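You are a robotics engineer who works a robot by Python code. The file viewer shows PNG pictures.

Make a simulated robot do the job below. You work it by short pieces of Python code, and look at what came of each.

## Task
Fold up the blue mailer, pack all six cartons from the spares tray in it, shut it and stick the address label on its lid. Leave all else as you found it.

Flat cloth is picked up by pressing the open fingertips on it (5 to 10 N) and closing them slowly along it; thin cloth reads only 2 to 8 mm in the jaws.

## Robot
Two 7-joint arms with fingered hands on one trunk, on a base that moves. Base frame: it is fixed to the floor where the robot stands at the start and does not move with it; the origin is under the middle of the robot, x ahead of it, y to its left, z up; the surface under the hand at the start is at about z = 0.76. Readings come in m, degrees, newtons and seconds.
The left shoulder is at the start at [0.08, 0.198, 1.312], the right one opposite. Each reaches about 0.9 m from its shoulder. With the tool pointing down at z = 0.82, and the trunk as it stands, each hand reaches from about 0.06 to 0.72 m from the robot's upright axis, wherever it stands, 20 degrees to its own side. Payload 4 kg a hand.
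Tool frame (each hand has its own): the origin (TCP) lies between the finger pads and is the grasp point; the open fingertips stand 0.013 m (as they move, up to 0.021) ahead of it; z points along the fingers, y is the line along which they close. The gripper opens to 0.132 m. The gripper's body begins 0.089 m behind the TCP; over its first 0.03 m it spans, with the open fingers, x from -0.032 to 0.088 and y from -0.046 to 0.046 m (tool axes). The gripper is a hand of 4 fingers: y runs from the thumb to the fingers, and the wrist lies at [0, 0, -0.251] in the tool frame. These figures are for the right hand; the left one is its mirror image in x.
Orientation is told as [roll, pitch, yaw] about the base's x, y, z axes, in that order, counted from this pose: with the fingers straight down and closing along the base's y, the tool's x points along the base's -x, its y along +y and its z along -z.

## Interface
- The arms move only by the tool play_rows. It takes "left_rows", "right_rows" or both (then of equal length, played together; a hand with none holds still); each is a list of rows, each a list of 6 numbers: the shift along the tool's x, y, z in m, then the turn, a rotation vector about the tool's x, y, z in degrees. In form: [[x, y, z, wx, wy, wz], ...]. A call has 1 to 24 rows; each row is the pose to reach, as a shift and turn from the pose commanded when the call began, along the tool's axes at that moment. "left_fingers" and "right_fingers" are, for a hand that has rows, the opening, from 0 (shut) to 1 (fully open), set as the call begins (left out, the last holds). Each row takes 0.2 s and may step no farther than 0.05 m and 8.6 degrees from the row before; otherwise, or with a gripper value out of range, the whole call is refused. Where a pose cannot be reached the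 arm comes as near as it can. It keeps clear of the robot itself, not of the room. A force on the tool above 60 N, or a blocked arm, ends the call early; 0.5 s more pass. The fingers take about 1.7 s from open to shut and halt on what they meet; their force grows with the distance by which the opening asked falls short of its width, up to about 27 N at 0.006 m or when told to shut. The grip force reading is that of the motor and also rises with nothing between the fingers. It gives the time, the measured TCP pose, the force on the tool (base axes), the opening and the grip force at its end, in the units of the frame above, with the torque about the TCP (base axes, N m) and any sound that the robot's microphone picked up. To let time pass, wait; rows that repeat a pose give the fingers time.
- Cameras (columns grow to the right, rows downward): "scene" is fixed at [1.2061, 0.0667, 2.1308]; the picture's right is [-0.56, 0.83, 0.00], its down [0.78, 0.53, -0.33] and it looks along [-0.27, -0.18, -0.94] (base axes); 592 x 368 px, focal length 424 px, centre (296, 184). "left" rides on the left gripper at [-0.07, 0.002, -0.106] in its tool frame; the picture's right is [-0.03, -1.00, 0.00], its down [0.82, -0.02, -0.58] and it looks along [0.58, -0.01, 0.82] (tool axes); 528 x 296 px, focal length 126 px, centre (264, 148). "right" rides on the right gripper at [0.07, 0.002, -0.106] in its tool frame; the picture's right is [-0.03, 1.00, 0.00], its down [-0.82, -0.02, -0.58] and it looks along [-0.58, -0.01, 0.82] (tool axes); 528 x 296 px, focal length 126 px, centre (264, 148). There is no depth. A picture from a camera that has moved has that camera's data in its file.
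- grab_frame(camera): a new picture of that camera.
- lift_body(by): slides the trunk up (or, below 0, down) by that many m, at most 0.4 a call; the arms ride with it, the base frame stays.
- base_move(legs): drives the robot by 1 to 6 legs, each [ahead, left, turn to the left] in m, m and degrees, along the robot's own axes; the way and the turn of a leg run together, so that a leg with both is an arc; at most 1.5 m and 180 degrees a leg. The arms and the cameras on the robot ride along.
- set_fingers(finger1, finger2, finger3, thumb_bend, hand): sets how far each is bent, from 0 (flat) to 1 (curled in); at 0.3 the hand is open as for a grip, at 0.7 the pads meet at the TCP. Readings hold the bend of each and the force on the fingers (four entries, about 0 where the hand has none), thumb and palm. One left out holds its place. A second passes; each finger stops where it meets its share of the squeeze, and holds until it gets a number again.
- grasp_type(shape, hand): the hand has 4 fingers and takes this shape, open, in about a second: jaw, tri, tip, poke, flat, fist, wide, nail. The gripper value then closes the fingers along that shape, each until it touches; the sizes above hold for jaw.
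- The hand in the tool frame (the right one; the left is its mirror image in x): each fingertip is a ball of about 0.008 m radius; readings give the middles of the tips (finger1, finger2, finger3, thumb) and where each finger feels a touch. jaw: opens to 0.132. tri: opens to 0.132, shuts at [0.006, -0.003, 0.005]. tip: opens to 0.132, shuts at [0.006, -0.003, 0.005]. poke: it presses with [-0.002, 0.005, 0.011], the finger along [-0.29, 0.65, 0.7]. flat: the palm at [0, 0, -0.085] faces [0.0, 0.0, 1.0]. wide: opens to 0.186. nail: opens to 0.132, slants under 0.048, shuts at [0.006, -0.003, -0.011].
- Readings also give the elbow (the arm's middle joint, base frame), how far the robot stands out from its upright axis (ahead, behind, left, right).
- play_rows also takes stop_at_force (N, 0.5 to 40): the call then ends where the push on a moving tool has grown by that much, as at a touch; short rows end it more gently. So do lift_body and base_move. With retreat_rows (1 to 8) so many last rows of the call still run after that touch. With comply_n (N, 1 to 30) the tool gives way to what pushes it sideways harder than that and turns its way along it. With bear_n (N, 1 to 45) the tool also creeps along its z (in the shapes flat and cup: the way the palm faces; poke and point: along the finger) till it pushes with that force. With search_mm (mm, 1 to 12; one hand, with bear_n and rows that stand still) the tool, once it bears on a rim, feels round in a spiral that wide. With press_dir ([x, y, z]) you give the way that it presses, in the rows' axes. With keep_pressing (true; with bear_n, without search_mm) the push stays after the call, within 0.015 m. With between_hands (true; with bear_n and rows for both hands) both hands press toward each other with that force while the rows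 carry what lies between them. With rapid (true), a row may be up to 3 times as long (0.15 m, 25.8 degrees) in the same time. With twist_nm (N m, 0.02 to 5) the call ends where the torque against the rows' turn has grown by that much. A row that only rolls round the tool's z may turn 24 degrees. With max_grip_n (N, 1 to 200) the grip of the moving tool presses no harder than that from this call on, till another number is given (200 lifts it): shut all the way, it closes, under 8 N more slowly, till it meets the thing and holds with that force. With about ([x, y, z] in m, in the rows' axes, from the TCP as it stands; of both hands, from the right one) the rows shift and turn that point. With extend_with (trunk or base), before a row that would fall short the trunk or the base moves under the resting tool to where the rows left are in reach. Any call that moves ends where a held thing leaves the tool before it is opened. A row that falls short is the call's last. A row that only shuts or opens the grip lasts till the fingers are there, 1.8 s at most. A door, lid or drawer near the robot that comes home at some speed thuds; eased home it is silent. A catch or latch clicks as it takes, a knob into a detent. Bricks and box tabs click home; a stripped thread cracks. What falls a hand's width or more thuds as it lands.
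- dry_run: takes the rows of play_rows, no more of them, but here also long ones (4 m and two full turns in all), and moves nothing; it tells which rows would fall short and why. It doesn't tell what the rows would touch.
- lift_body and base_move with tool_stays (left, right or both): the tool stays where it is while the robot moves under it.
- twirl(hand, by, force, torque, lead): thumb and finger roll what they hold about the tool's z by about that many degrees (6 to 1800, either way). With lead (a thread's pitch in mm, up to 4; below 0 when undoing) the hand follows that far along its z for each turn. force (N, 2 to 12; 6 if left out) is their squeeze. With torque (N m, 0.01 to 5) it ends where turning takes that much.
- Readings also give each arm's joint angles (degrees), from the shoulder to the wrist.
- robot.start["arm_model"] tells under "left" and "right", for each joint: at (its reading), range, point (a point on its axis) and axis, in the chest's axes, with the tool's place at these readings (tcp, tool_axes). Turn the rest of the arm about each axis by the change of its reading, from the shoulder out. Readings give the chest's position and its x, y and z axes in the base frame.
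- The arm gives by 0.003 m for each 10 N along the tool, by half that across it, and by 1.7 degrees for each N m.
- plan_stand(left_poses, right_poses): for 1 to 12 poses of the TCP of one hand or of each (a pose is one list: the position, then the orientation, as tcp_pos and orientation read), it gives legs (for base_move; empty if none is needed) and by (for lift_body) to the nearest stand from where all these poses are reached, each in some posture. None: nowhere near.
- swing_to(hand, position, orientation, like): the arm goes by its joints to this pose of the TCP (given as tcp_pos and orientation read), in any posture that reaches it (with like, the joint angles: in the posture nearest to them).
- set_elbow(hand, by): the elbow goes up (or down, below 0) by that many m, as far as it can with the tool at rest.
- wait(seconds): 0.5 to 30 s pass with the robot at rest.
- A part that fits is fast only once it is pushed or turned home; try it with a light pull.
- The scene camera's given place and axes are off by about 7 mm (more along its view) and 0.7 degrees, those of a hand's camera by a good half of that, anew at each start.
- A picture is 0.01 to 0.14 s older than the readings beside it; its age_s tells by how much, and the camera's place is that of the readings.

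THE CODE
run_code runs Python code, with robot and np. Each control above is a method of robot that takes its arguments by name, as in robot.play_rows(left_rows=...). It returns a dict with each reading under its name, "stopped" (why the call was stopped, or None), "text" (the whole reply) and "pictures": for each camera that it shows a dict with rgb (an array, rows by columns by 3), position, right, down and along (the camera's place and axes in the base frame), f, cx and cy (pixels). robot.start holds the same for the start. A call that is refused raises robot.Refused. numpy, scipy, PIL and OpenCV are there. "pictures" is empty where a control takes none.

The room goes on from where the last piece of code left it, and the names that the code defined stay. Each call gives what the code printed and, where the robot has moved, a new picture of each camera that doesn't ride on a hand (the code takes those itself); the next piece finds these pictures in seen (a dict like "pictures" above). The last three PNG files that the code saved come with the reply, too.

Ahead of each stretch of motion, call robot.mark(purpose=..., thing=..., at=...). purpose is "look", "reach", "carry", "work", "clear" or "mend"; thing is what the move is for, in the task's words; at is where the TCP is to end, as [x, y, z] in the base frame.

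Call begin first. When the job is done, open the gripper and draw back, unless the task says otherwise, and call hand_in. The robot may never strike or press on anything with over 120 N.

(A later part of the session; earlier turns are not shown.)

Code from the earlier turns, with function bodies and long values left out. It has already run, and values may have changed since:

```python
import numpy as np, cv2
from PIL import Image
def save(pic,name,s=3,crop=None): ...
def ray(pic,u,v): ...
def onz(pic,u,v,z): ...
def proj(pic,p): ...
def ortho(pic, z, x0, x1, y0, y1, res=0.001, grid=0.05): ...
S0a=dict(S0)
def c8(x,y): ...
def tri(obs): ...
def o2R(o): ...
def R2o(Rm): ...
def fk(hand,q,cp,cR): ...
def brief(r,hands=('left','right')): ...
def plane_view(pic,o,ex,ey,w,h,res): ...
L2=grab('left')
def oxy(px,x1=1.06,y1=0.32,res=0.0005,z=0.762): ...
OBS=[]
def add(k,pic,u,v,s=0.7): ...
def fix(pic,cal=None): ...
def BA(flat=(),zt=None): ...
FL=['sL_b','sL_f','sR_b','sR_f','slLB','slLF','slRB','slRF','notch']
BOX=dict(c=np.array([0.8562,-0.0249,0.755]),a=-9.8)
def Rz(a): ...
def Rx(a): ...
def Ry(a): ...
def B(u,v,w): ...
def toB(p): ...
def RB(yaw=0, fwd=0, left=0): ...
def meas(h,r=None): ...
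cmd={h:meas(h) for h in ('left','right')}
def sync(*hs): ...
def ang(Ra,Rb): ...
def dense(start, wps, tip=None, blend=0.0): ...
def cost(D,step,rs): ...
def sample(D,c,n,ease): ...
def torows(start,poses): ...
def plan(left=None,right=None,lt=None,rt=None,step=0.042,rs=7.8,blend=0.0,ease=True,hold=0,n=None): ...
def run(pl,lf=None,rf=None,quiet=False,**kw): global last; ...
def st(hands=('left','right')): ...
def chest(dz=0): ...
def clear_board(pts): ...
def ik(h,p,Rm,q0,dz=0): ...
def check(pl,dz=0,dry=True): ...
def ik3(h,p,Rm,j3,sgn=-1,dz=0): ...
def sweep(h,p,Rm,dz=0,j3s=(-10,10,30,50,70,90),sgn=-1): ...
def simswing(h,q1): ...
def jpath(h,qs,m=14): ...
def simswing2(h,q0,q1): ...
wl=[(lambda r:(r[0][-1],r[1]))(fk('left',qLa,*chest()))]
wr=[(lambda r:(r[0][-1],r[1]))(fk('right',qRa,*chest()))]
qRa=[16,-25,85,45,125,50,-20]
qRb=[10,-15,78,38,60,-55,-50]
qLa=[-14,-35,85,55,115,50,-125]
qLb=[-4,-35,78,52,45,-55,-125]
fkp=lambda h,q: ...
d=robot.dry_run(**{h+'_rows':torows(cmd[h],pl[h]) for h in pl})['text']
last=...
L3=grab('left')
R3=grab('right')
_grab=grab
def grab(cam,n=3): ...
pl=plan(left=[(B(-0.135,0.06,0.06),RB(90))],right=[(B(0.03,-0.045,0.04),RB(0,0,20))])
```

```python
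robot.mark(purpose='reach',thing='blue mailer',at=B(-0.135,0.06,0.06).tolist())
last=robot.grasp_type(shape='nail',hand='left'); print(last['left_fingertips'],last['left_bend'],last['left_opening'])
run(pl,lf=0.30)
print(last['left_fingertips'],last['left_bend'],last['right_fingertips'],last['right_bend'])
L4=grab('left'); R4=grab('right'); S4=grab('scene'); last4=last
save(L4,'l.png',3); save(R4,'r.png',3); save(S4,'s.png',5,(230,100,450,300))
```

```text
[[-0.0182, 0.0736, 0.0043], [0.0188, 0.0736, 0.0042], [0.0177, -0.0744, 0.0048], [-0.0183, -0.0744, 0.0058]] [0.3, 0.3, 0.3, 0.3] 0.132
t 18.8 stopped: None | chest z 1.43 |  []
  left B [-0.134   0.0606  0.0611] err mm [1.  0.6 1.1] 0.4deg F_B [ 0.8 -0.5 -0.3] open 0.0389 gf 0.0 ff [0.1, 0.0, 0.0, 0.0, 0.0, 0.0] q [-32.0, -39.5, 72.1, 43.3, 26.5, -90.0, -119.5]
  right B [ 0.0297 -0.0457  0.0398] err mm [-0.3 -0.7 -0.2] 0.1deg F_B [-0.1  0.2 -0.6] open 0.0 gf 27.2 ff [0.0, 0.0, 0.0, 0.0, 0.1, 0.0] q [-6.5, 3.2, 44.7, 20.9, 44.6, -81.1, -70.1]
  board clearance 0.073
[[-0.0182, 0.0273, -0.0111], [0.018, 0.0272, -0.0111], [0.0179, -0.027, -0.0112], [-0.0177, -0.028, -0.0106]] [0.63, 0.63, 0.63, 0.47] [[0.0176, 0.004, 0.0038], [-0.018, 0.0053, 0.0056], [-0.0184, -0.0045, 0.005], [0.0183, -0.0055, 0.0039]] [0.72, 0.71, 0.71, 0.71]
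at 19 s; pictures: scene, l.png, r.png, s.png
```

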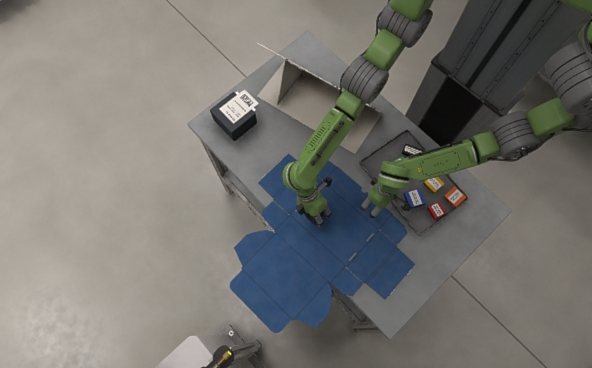

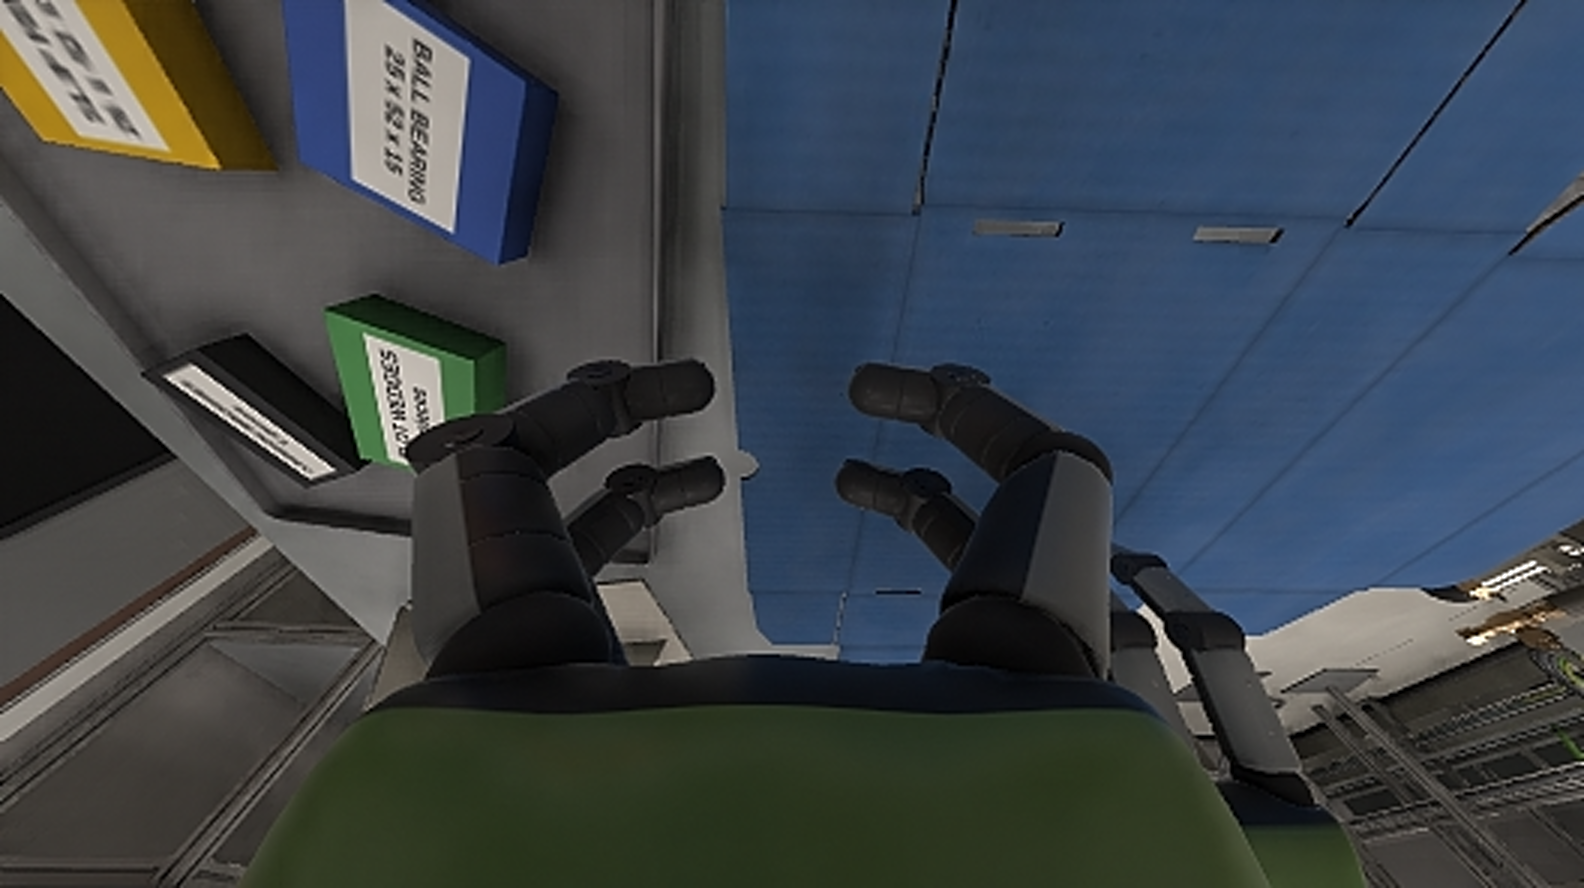

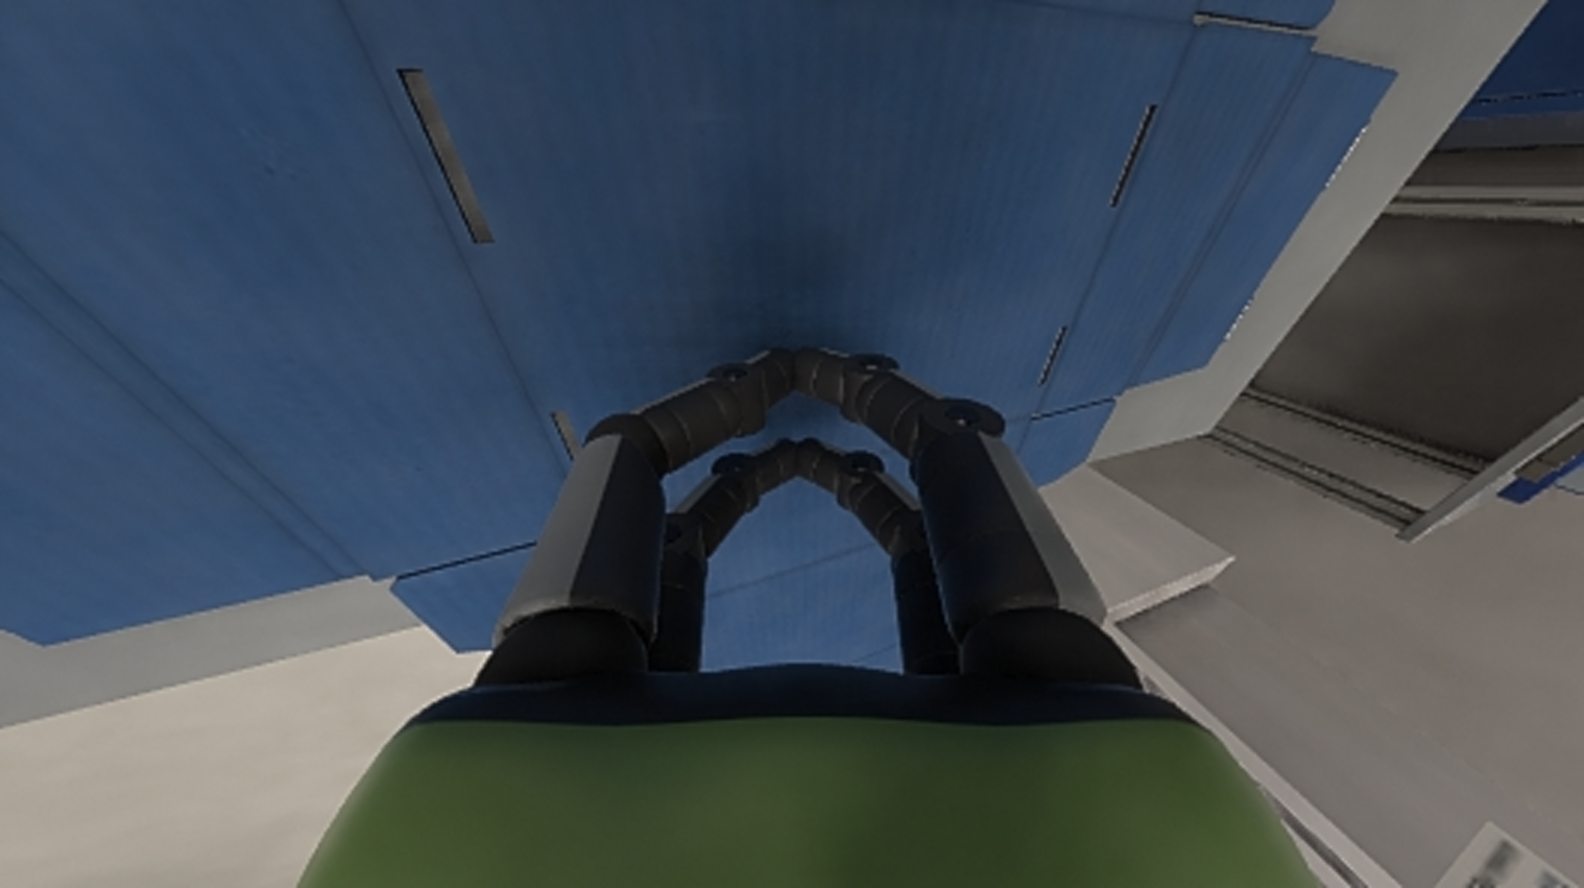

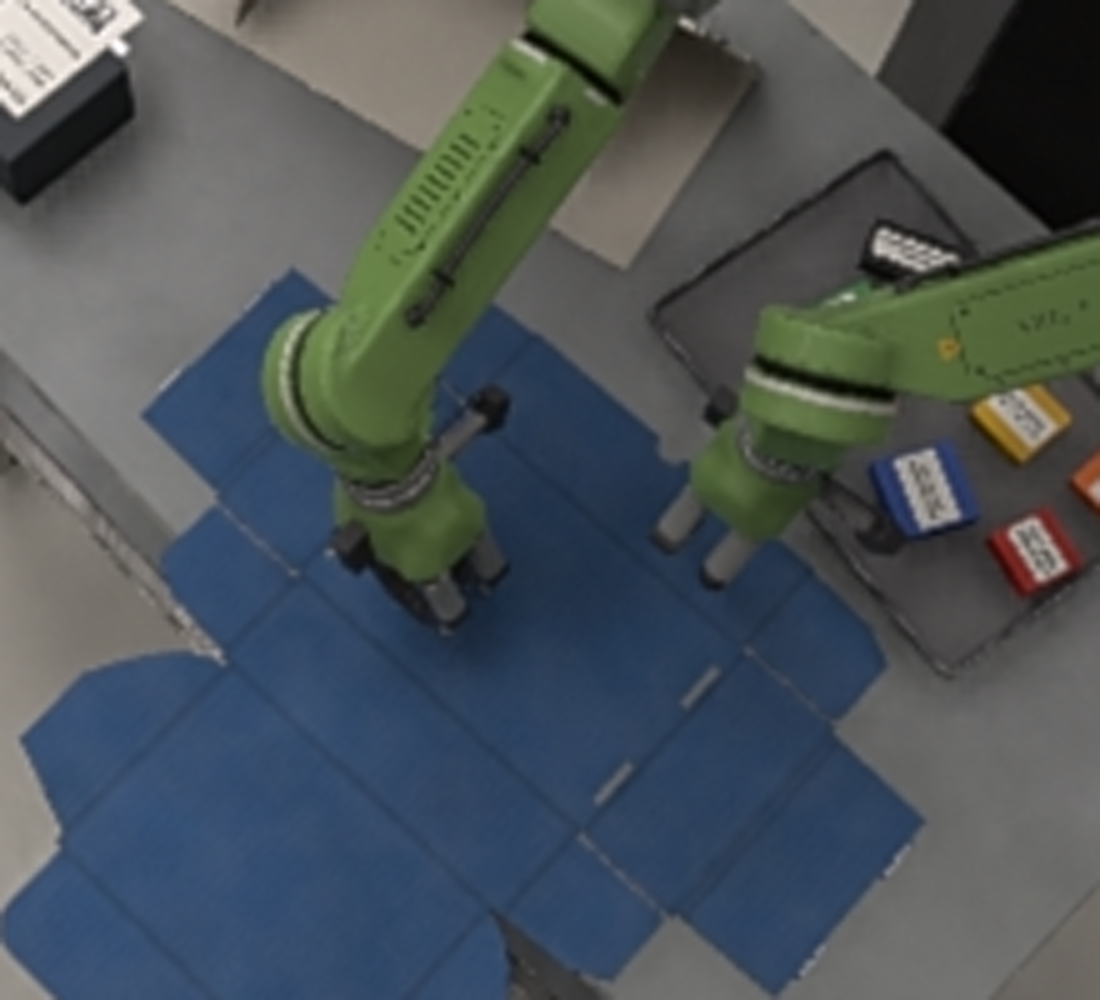

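```python
add('slLF',L4,1019/3,228/3,0.5); add('slLB',L4,1237/3,234.5/3,0.5); add('slRF',L4,898/3,592/3,0.7)
# slot ends, to take the middle in the plane
def midslot(pic,a,b): return proj(pic,(onz(pic,a[0]/3,a[1]/3,0.755)+onz(pic,b[0]/3,b[1]/3,0.755))/2)
for k,a,b in (('slRF',(409,69),(484,242)),('slLF',(1153,105),(1114,206)),('slLB',(1065,327),(1042,385))): add(k,R4,*midslot(R4,a,b),0.5)
add('sL_f',R4,1397/3,71/3); add('sR_b',R4,45/3,646/3); add('sL_b',R4,1207/3,368/3); add('notch',L4,760/3,465/3)
for o in OBS: 
    if 'cam' not in o[1]: print('no cam',o[0])
X=BA(FL)
cen=np.mean([X[k] for k in ('slLB','slLF','slRB','slRF')],0); vv=(X['sL_b']+X['sL_f']-X['sR_b']-X['sR_f'])/2
print(cen,np.linalg.norm(vv),np.degrees(np.arctan2(-vv[0],vv[1])))
def intool(pic,h,r,u,v,x):
    p,Rm=meas(h,r); o,d=ray(pic,u,v); o=Rm.T@(o-p); d=Rm.T@d; return o+d*(x-o[0])/d[0]
L4=fix(L4); R4=fix(R4)
for n,uv,x in (('PIP',(465,437),-0.028),('DIP',(597,374),-0.027),('tip',(688,386),-0.018),('tipend',(714,384),-0.018),('thumb tip',(875,390),-0.018),('MCP',(520,650),-0.018)): print(n,intool(L4,'left',last4,uv[0]/3,uv[1]/3,x))
for n,uv,x in (('PIP',(965,416),0.028),('DIP',(873,362),0.027),('tip',(812,372),0.018),('MCP',(1040,655),0.018)): print(n,intool(R4,'right',last4,uv[0]/3,uv[1]/3,x))
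save(L4,'l.png',9,(180,105,350,180))
```

```text
cost 15.842858071985335 158 z 0.7615071525168833
scene [-4.6875 -1.0337 -3.0847] [-0.0075 -0.2031  0.0475]
left [ 3.2572  2.3112 -2.7042] [-0.2284  0.0481  0.1576]
right [-4.1773  1.6543 -0.6295] [-0.0565  0.3813 -0.4008]
[ 0.8552 -0.0286  0.7615] 0.5633283405716127 -9.633542654530716
PIP [-0.028   0.0578 -0.0525]
DIP [-0.027   0.0462 -0.0222]
tip [-0.018   0.0269 -0.0102]
tipend [-0.018   0.0195 -0.0085]
thumb tip [-0.018  -0.0286 -0.0104]
MCP [-0.018   0.0319 -0.0864]
PIP [ 0.028   0.034  -0.0427]
DIP [ 0.027   0.0204 -0.0116]
tip [0.018  0.0042 0.0022]
MCP [ 0.018   0.0299 -0.0862]
at 19 s; pictures: l.png
```

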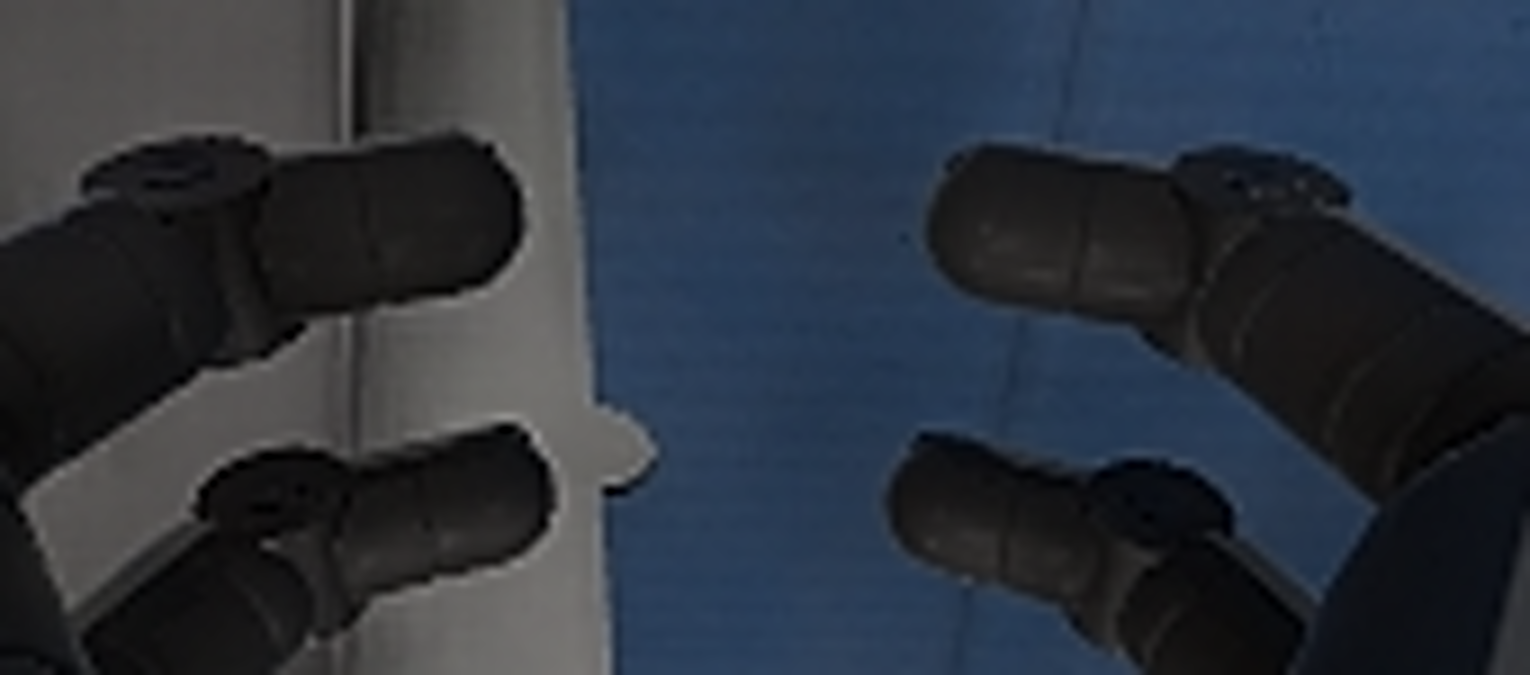

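```python
BOX['c']=np.array([0.8552,-0.0286,0.7615]); BOX['a']=-9.63
def orthoB(pic,w,u0,u1,v0,v1,res=0.0005,g=0.02):
    us=np.arange(u1,u0,-res); vs=np.arange(v1,v0,-res); U,V=np.meshgrid(us,vs,indexing='ij')
    Pw=np.stack([U,V,np.full_like(U,w)],-1)@Rz(BOX['a']).T+BOX['c']
    uv=proj(pic,Pw).astype(np.float32); bad=((Pw-pic['position'])@pic['along'])<=0; uv[bad]=-99
    im=cv2.remap(np.ascontiguousarray(pic['rgb']),uv[...,0]-0.5,uv[...,1]-0.5,cv2.INTER_CUBIC)
    im=(255*(im/255.)**0.7).astype(np.uint8)
    for x in np.arange(np.ceil(u0/g)*g,u1,g):
        r=int(round((u1-x)/res)); cv2.line(im,(0,r),(10,r),(255,255,0),1); cv2.putText(im,'%d'%round(x*1000),(12,r+4),0,0.38,(255,255,0),1)
    for y in np.arange(np.ceil(v0/g)*g,v1,g):
        c=int(round((v1-y)/res)); cv2.line(im,(c,0),(c,10),(255,255,0),1); cv2.putText(im,'%d'%round(y*1000),(c-14,22),0,0.38,(255,255,0),1)
    return im
Image.fromarray(orthoB(fix(S0a),0,-0.24,0.42,-0.32,0.32)).save('a.png')
Image.fromarray(orthoB(fix(L2),0,-0.24,0.1,-0.32,0.32)).save('b.png')
Image.fromarray(orthoB(L4,0,-0.24,0.2,-0.05,0.2,res=0.0004)).save('c.png')
```

```text
at 19 s; pictures: a.png, b.png, c.png
```

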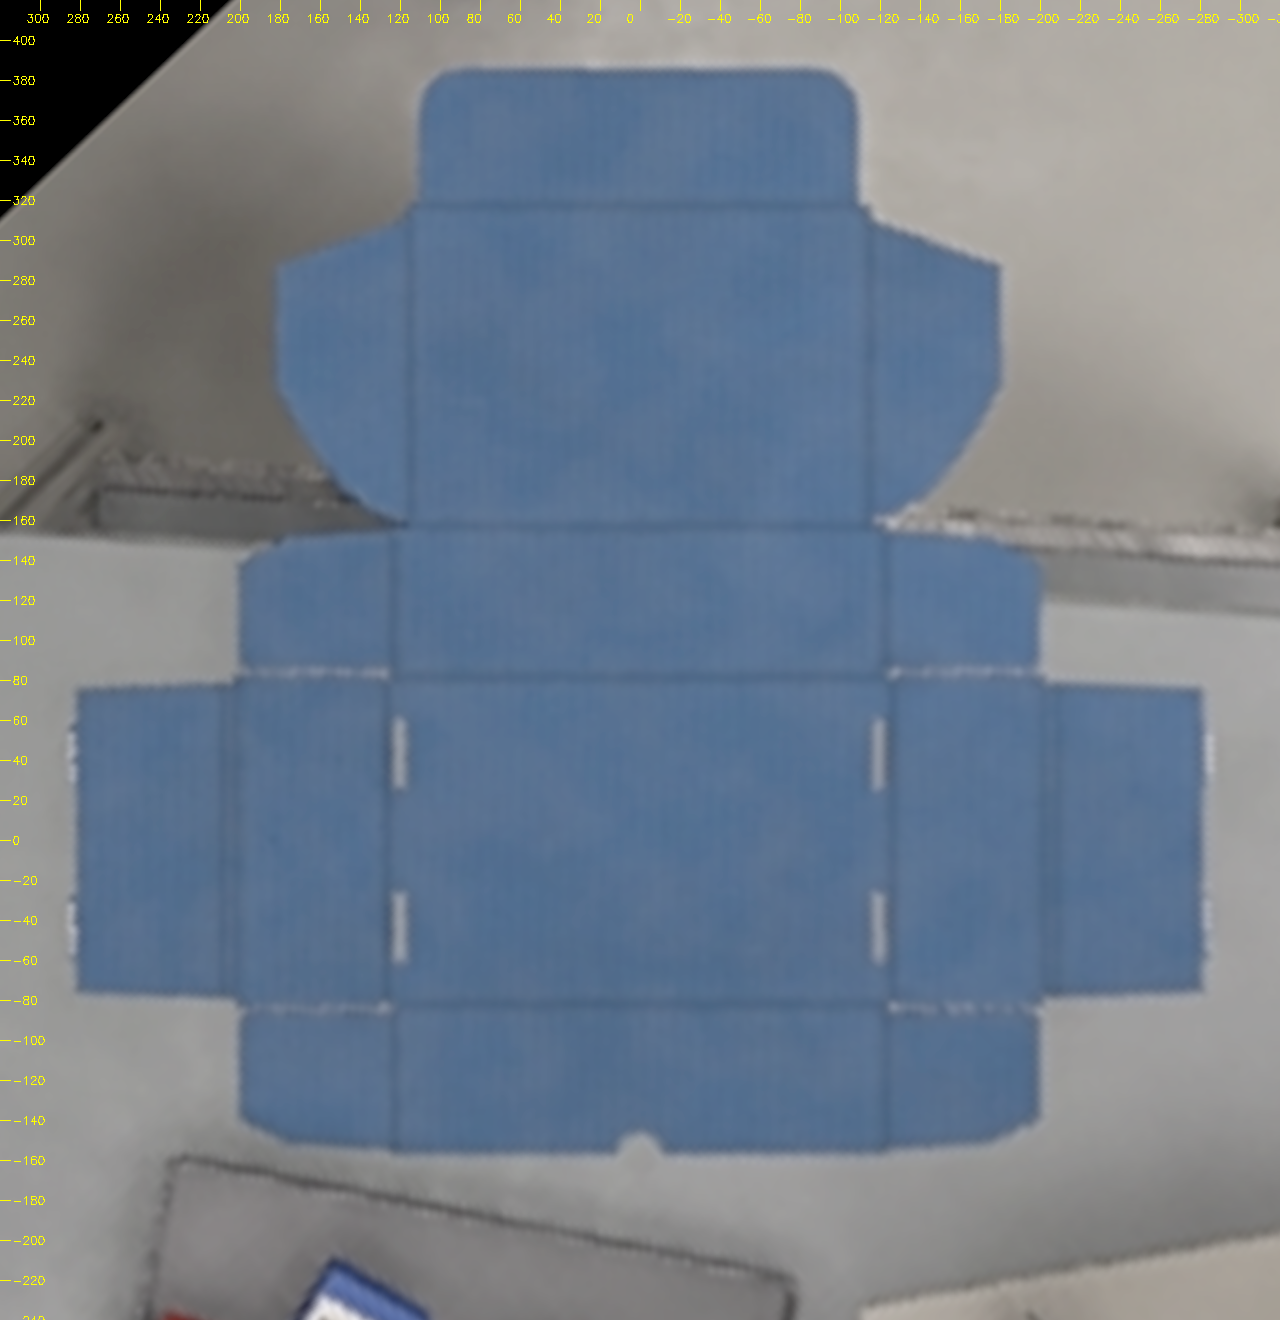

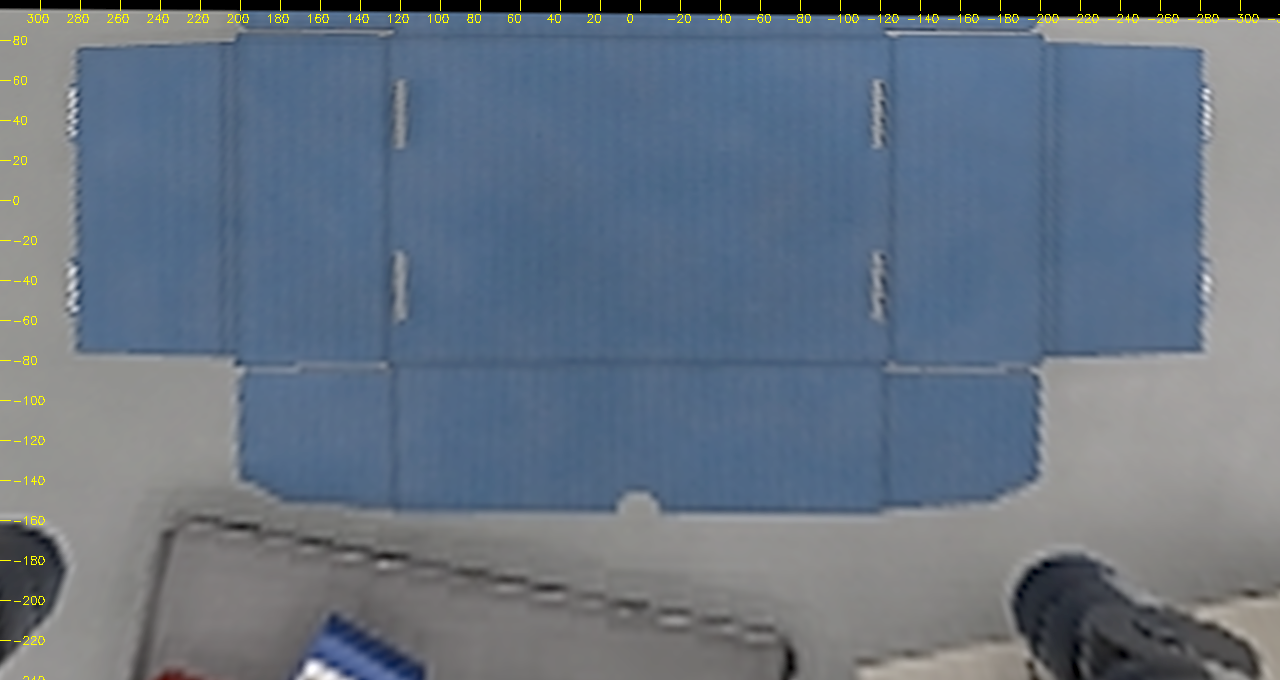

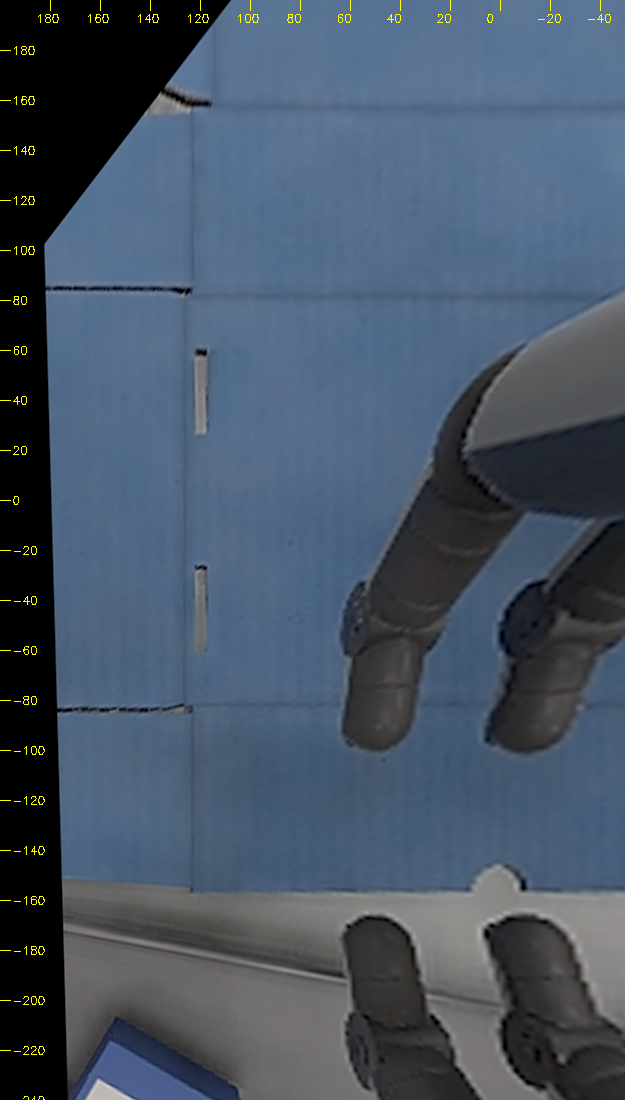

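```python
NT=np.array([0,0.027,-0.011])   # middle of the left hand's near fingertips in the nail shape
pl=plan(left=[(B(-0.164,-0.036,0.05),RB(90,3)),(B(-0.168,-0.036,0.016),RB(90,4))],lt=NT,right=[(B(0.03,-0.07,0.017),RB(0,0,20))],step=0.025,blend=0.02); check(pl)
robot.mark(purpose='reach',thing='blue mailer',at=pl['left'][-1][0].tolist())
run(pl)
def down_dir(h): return (cmd[h][1].T@np.array([0,0,-1.])).tolist()
def press(h,n,rows=5,keep=True,d=None):
    global last
    last=robot.play_rows(**{h+'_rows':[[0]*6]*rows},bear_n=n,press_dir=down_dir(h) if d is None else (cmd[h][1].T@d).tolist(),**({'keep_pressing':True} if keep else {})); sync(h); st((h,))
robot.mark(purpose='work',thing='blue mailer',at=B(0.03,-0.07,0.013).tolist())
press('right',12)
print(last['text'])
L5=grab('left'); save(L5,'l.png',6,(130,60,400,220))
```

```text
left 7 rows; ik err [0.001 0.    0.081] q end [ -48.  -18.   57.   31.   19.  -79. -107.]
right 7 rows; ik err [0.    0.    0.069] q end [ -3.   7.  40.  20.  44. -79. -76.]
every row is in reach
left fingertips at the last pose, as now bent (base frame): [[0.688, -0.021, 0.78], [0.682, -0.056, 0.78], [0.735, -0.065, 0.784], [0.742, -0.029, 0.784]]
right fingertips at the last pose, as now bent (base frame): [[0.856, -0.096, 0.777], [0.892, -0.101, 0.777], [0.89, -0.11, 0.773], [0.855, -0.104, 0.774]]
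t 20.8 stopped: None | chest z 1.43 |  []
  left B [-0.1398 -0.038   0.0105] err mm [ 0.5 -2.   3.6] 0.1deg F_B [-0.6  0.1 -0.3] open 0.0389 gf 0.2 ff [0.0, 0.1, 0.0, 0.1, 0.1, 0.0] q [-47.9, -18.3, 57.2, 30.6, 19.2, -79.3, -106.2]
  right B [ 0.0298 -0.0725  0.0183] err mm [-0.2 -2.5  1.3] 0.2deg F_B [-0.4  0.3  0.5] open 0.0 gf 27.3 ff [0.1, 0.1, 0.1, 0.0, 0.0, 0.0] q [-2.6, 6.0, 40.2, 20.0, 44.4, -79.7, -75.2]
  board clearance 0.068
t 22.1 stopped: None | chest z 1.4306 |  []
  right B [ 0.0296 -0.072   0.0147] err mm [0. 0. 0.] 0.0deg F_B [-2.9 -1.8 11.7] open 0.0 gf 26.6 ff [0.0, 0.0, 0.0, 0.1, 0.1, 0.1] q [-2.5, 7.8, 38.1, 19.4, 44.2, -78.6, -76.1]
  board clearance 0.068
time_s: 22.1
left_tcp_pos: [0.7096, -0.0426, 0.7714]
left_orientation: [-4.0, 0.1, 80.6]
left_wrist_force: [-0.4, -0.2, 0.2]
left_mean force: [0.08, 0.33, 0.08]
left_ft_torque: [0.0, -0.01, -0.02]
left_opening: 0.0389
left_grasp_force: 0.0
left_shape: nail
left_bend: [0.62, 0.62, 0.63, 0.47]
left_finger forces: [0.1, 0.0, 0.1, 0.0, 0.1, 0.0]
left_fingertips: [[-0.0182, 0.0273, -0.0111], [0.018, 0.0272, -0.0111], [0.0179, -0.027, -0.0112], [-0.0177, -0.028, -0.0106]]
left_joint angles: [-47.8, -18.3, 57.2, 30.7, 19.3, -79.2, -106.4]
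left_elbow: [0.5549, 0.1951, 1.164]
right_tcp_pos: [0.8723, -0.1045, 0.7762]
right_orientation: [20.2, -0.1, -9.8]
right_wrist_force: [-3.2, -1.3, 11.7]
right_mean force: [-2.99, -0.64, 9.57]
right_still pressing with: 12
right_ft_torque: [-0.02, 0.11, 0.01]
right_opening: 0.0
right_grasp_force: 26.6
right_shape: jaw
right_bend: [0.71, 0.71, 0.72, 0.71]
right_finger forces: [0.0, 0.0, 0.0, 0.1, 0.1, 0.1]
right_fingertips: [[0.0179, 0.0046, 0.0045], [-0.018, 0.0053, 0.0056], [-0.0181, -0.0042, 0.0035], [0.0196, -0.0032, 0.003]]
right_joint angles: [-2.5, 7.8, 38.1, 19.4, 44.2, -78.6, -76.1]
right_elbow: [0.5988, -0.1495, 1.1746]
right joints allow a turn about the tool's z of: [250.0, -100.0]
trunk travel left (down, up): [-0.838, 0.002]
robot x, y, heading: [0.3941, 0.0876, -11.5]
stands out: [0.561, 0.275, 0.322, 0.275]
chest position: [0.3939, 0.0876, 1.4306]
chest axes: [[0.9796, -0.2008, 0.0004], [0.2008, 0.9796, 0.0004], [-0.0005, -0.0003, 1.0]]
at 22 s; pictures: scene, l.png
```

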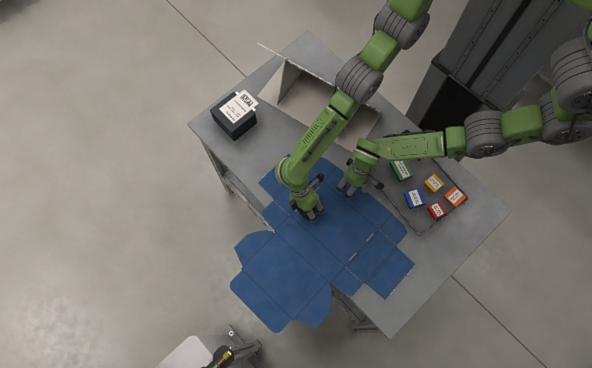

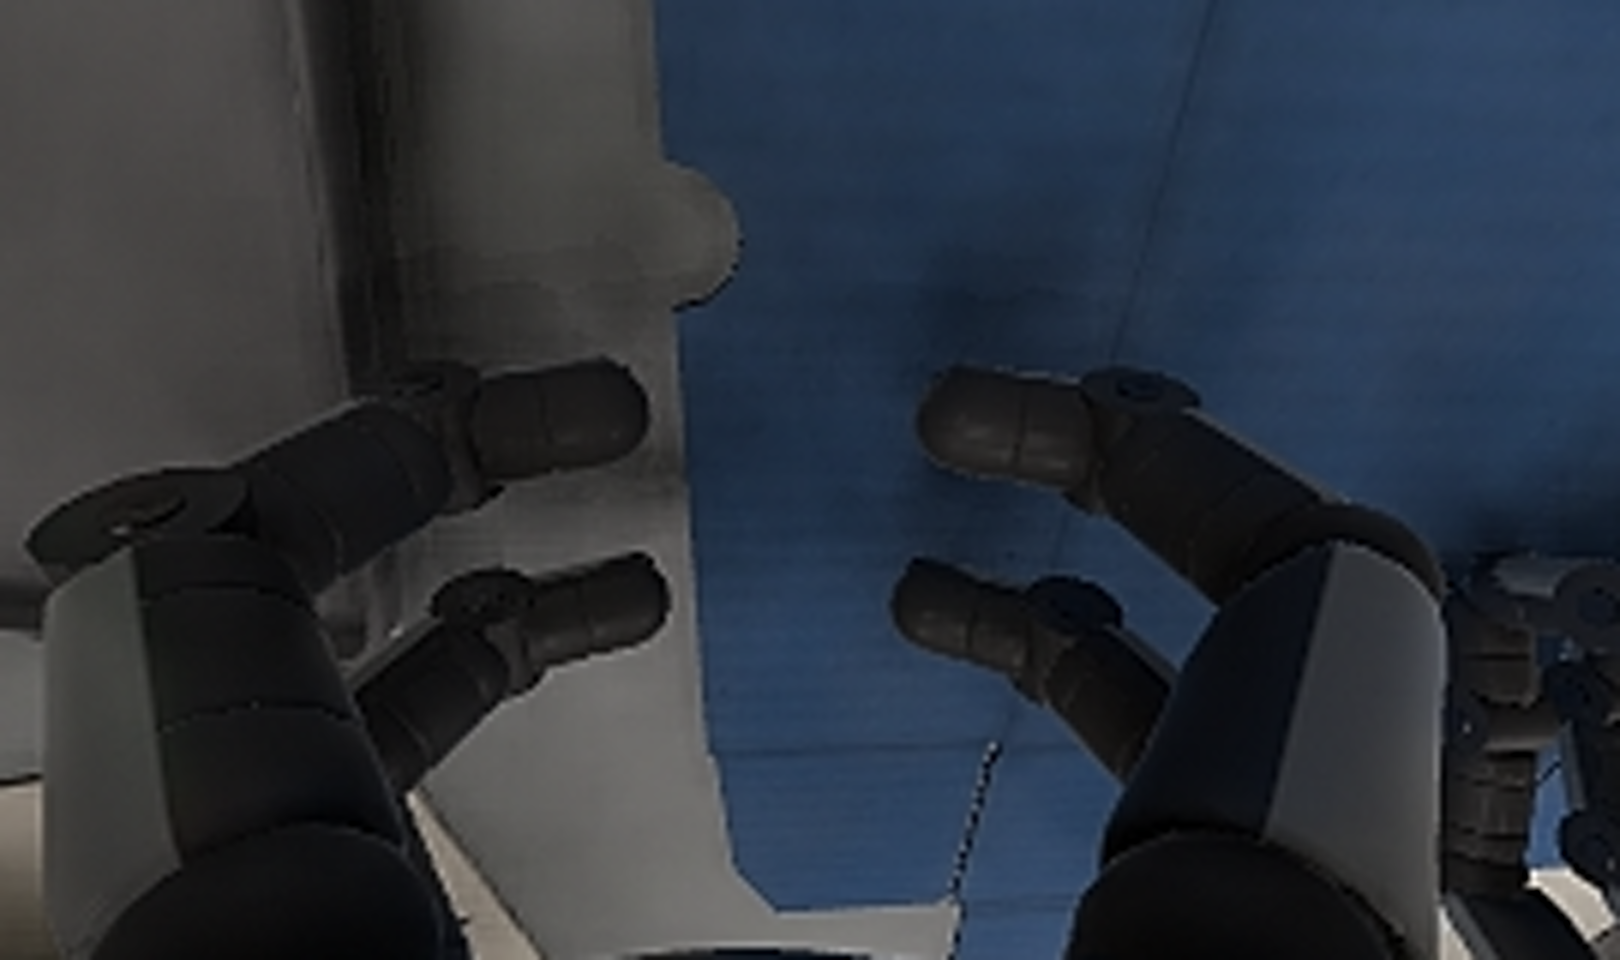

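```python
sync('left')
robot.mark(purpose='work',thing='blue mailer',at=B(-0.12,-0.038,0.0).tolist())
def rel(h,d): return (cmd[h][1].T@Rz(BOX['a'])@np.array(d,float)).tolist()
rows=[rel('left',[0,0,-0.005])+[0,0,0],rel('left',[0,0,-0.008])+[0,0,0]]+[rel('left',[0,0,-0.008])+[0,0,0]]*3
last=robot.play_rows(left_rows=rows,bear_n=3,press_dir=down_dir('left')); sync('left'); st(('left',)); print(last['left_fingertips'],last.get('left_mean force'))
def tipsB(h): 
    p,Rm=meas(h); return np.array([toB(p+Rm@np.array(t)) for t in last[h+'_fingertips']])
print(tipsB('left'))
rows=[rel('left',[d,0,0])+[0,0,0] for d in (0.003,0.006,0.009,0.012,0.015,0.018)]
last=robot.play_rows(left_rows=rows,bear_n=3,press_dir=down_dir('left')); sync('left'); st(); print(tipsB('left'))
L5=grab('left'); save(L5,'l.png',6,(130,60,400,220))
```

```text
t 23.6 stopped: None | chest z 1.43 |  []
  left B [-0.1402 -0.0392 -0.0026] err mm [0. 0. 0.] 0.0deg F_B [ 0.9 -0.4  2.2] open 0.0391 gf 0.1 ff [0.6, 0.4, 0.9, 0.0, 0.0, 0.0] q [-47.8, -16.0, 54.3, 29.4, 18.4, -76.8, -107.1]
[[-0.0182, 0.0273, -0.0111], [0.018, 0.0272, -0.0111], [0.0179, -0.027, -0.0112], [-0.0177, -0.028, -0.0106]] [0.21, -0.37, 0.9]
[[-0.1683 -0.0212  0.0065]
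 [-0.168  -0.0574  0.0066]
 [-0.114  -0.0569  0.0105]
 [-0.1131 -0.0213  0.0099]]
t 25.3 stopped: None | chest z 1.4306 |  []
  left B [-0.127  -0.0382 -0.0007] err mm [0. 0. 0.] 0.0deg F_B [-9.3 -0.7  7.3] open 0.0414 gf 0.1 ff [5.4, 6.3, 0.1, 0.0, 0.0, 0.0] q [-45.7, -13.3, 52.9, 28.1, 19.1, -77.3, -109.4]
  right B [ 0.0337 -0.0721  0.0148] err mm [ 4.2 -0.1  0.1] 0.4deg F_B [ 2.8 -0.9 11. ] open 0.0 gf 26.8 ff [0.0, 0.0, 0.1, 0.1, 0.0, 0.0] q [-2.5, 8.7, 37.3, 19.2, 44.1, -78.2, -76.4]
  board clearance 0.070
[[-0.157  -0.0204  0.007 ]
 [-0.158  -0.0555  0.007 ]
 [-0.0999 -0.0557  0.0112]
 [-0.0997 -0.0204  0.0115]]
at 25 s; pictures: scene, l.png
```

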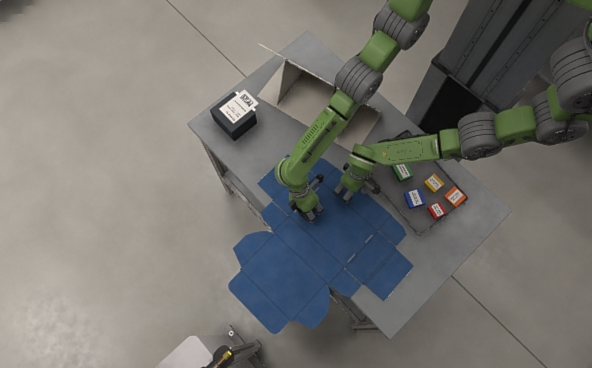

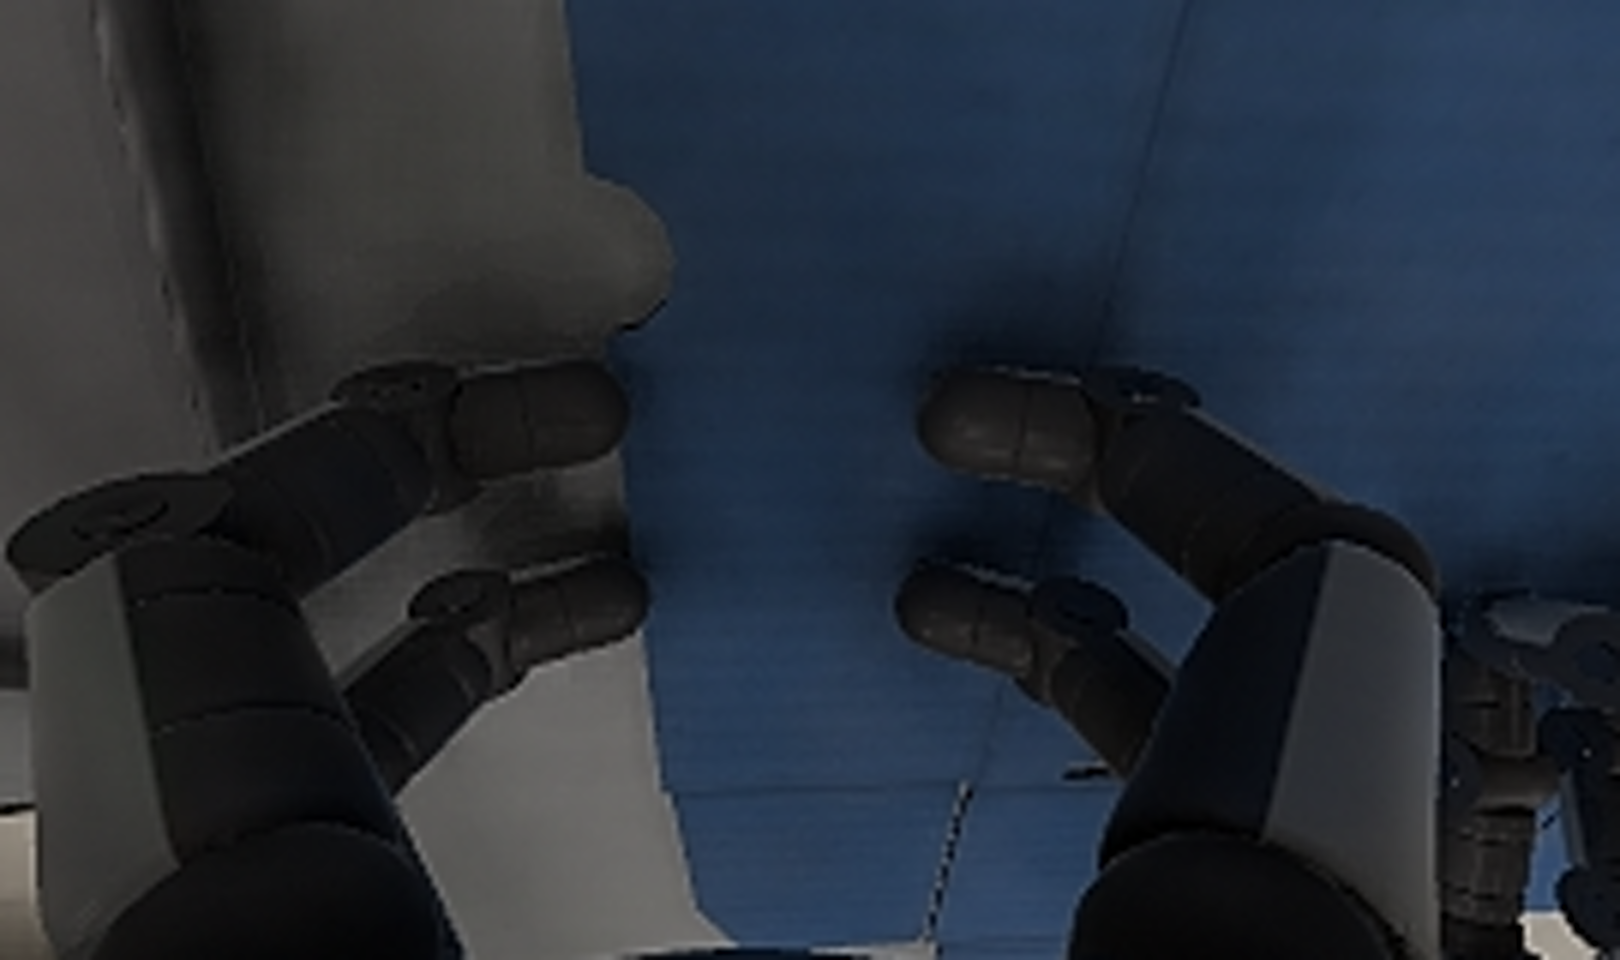

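```python
rows=[rel('left',[du,0,dw])+[0,0,0] for du,dw in ((0,0.003),(0,0.006),(0.0005,0.009),(0.001,0.013))]
last=robot.play_rows(left_rows=rows); sync('left'); st(); print(tipsB('left'))
L5=grab('left'); save(L5,'l.png',6,(130,60,400,220))
R5=grab('right'); save(R5,'r.png',3)
```

```text
t 26.6 stopped: None | chest z 1.4295 |  []
  left B [-0.1252 -0.0366  0.0079] err mm [0. 0. 0.] 0.0deg F_B [-6.8  1.4 -1.4] open 0.039 gf 0.1 ff [2.5, 3.8, 0.0, 0.0, 0.0, 0.1] q [-45.8, -15.1, 55.2, 29.1, 19.4, -79.1, -108.7]
  right B [ 0.0355 -0.0723  0.0155] err mm [ 5.9 -0.3  0.8] 0.6deg F_B [ 2.9  0.4 11.6] open 0.0 gf 27.2 ff [0.1, 0.0, 0.1, 0.0, 0.0, 0.0] q [-2.6, 8.7, 37.3, 19.3, 43.9, -78.2, -76.6]
  board clearance 0.072
[[-0.1534 -0.0181  0.0159]
 [-0.1538 -0.0549  0.0162]
 [-0.0983 -0.0543  0.0198]
 [-0.0979 -0.019   0.0203]]
at 27 s; pictures: scene, l.png, r.png
```

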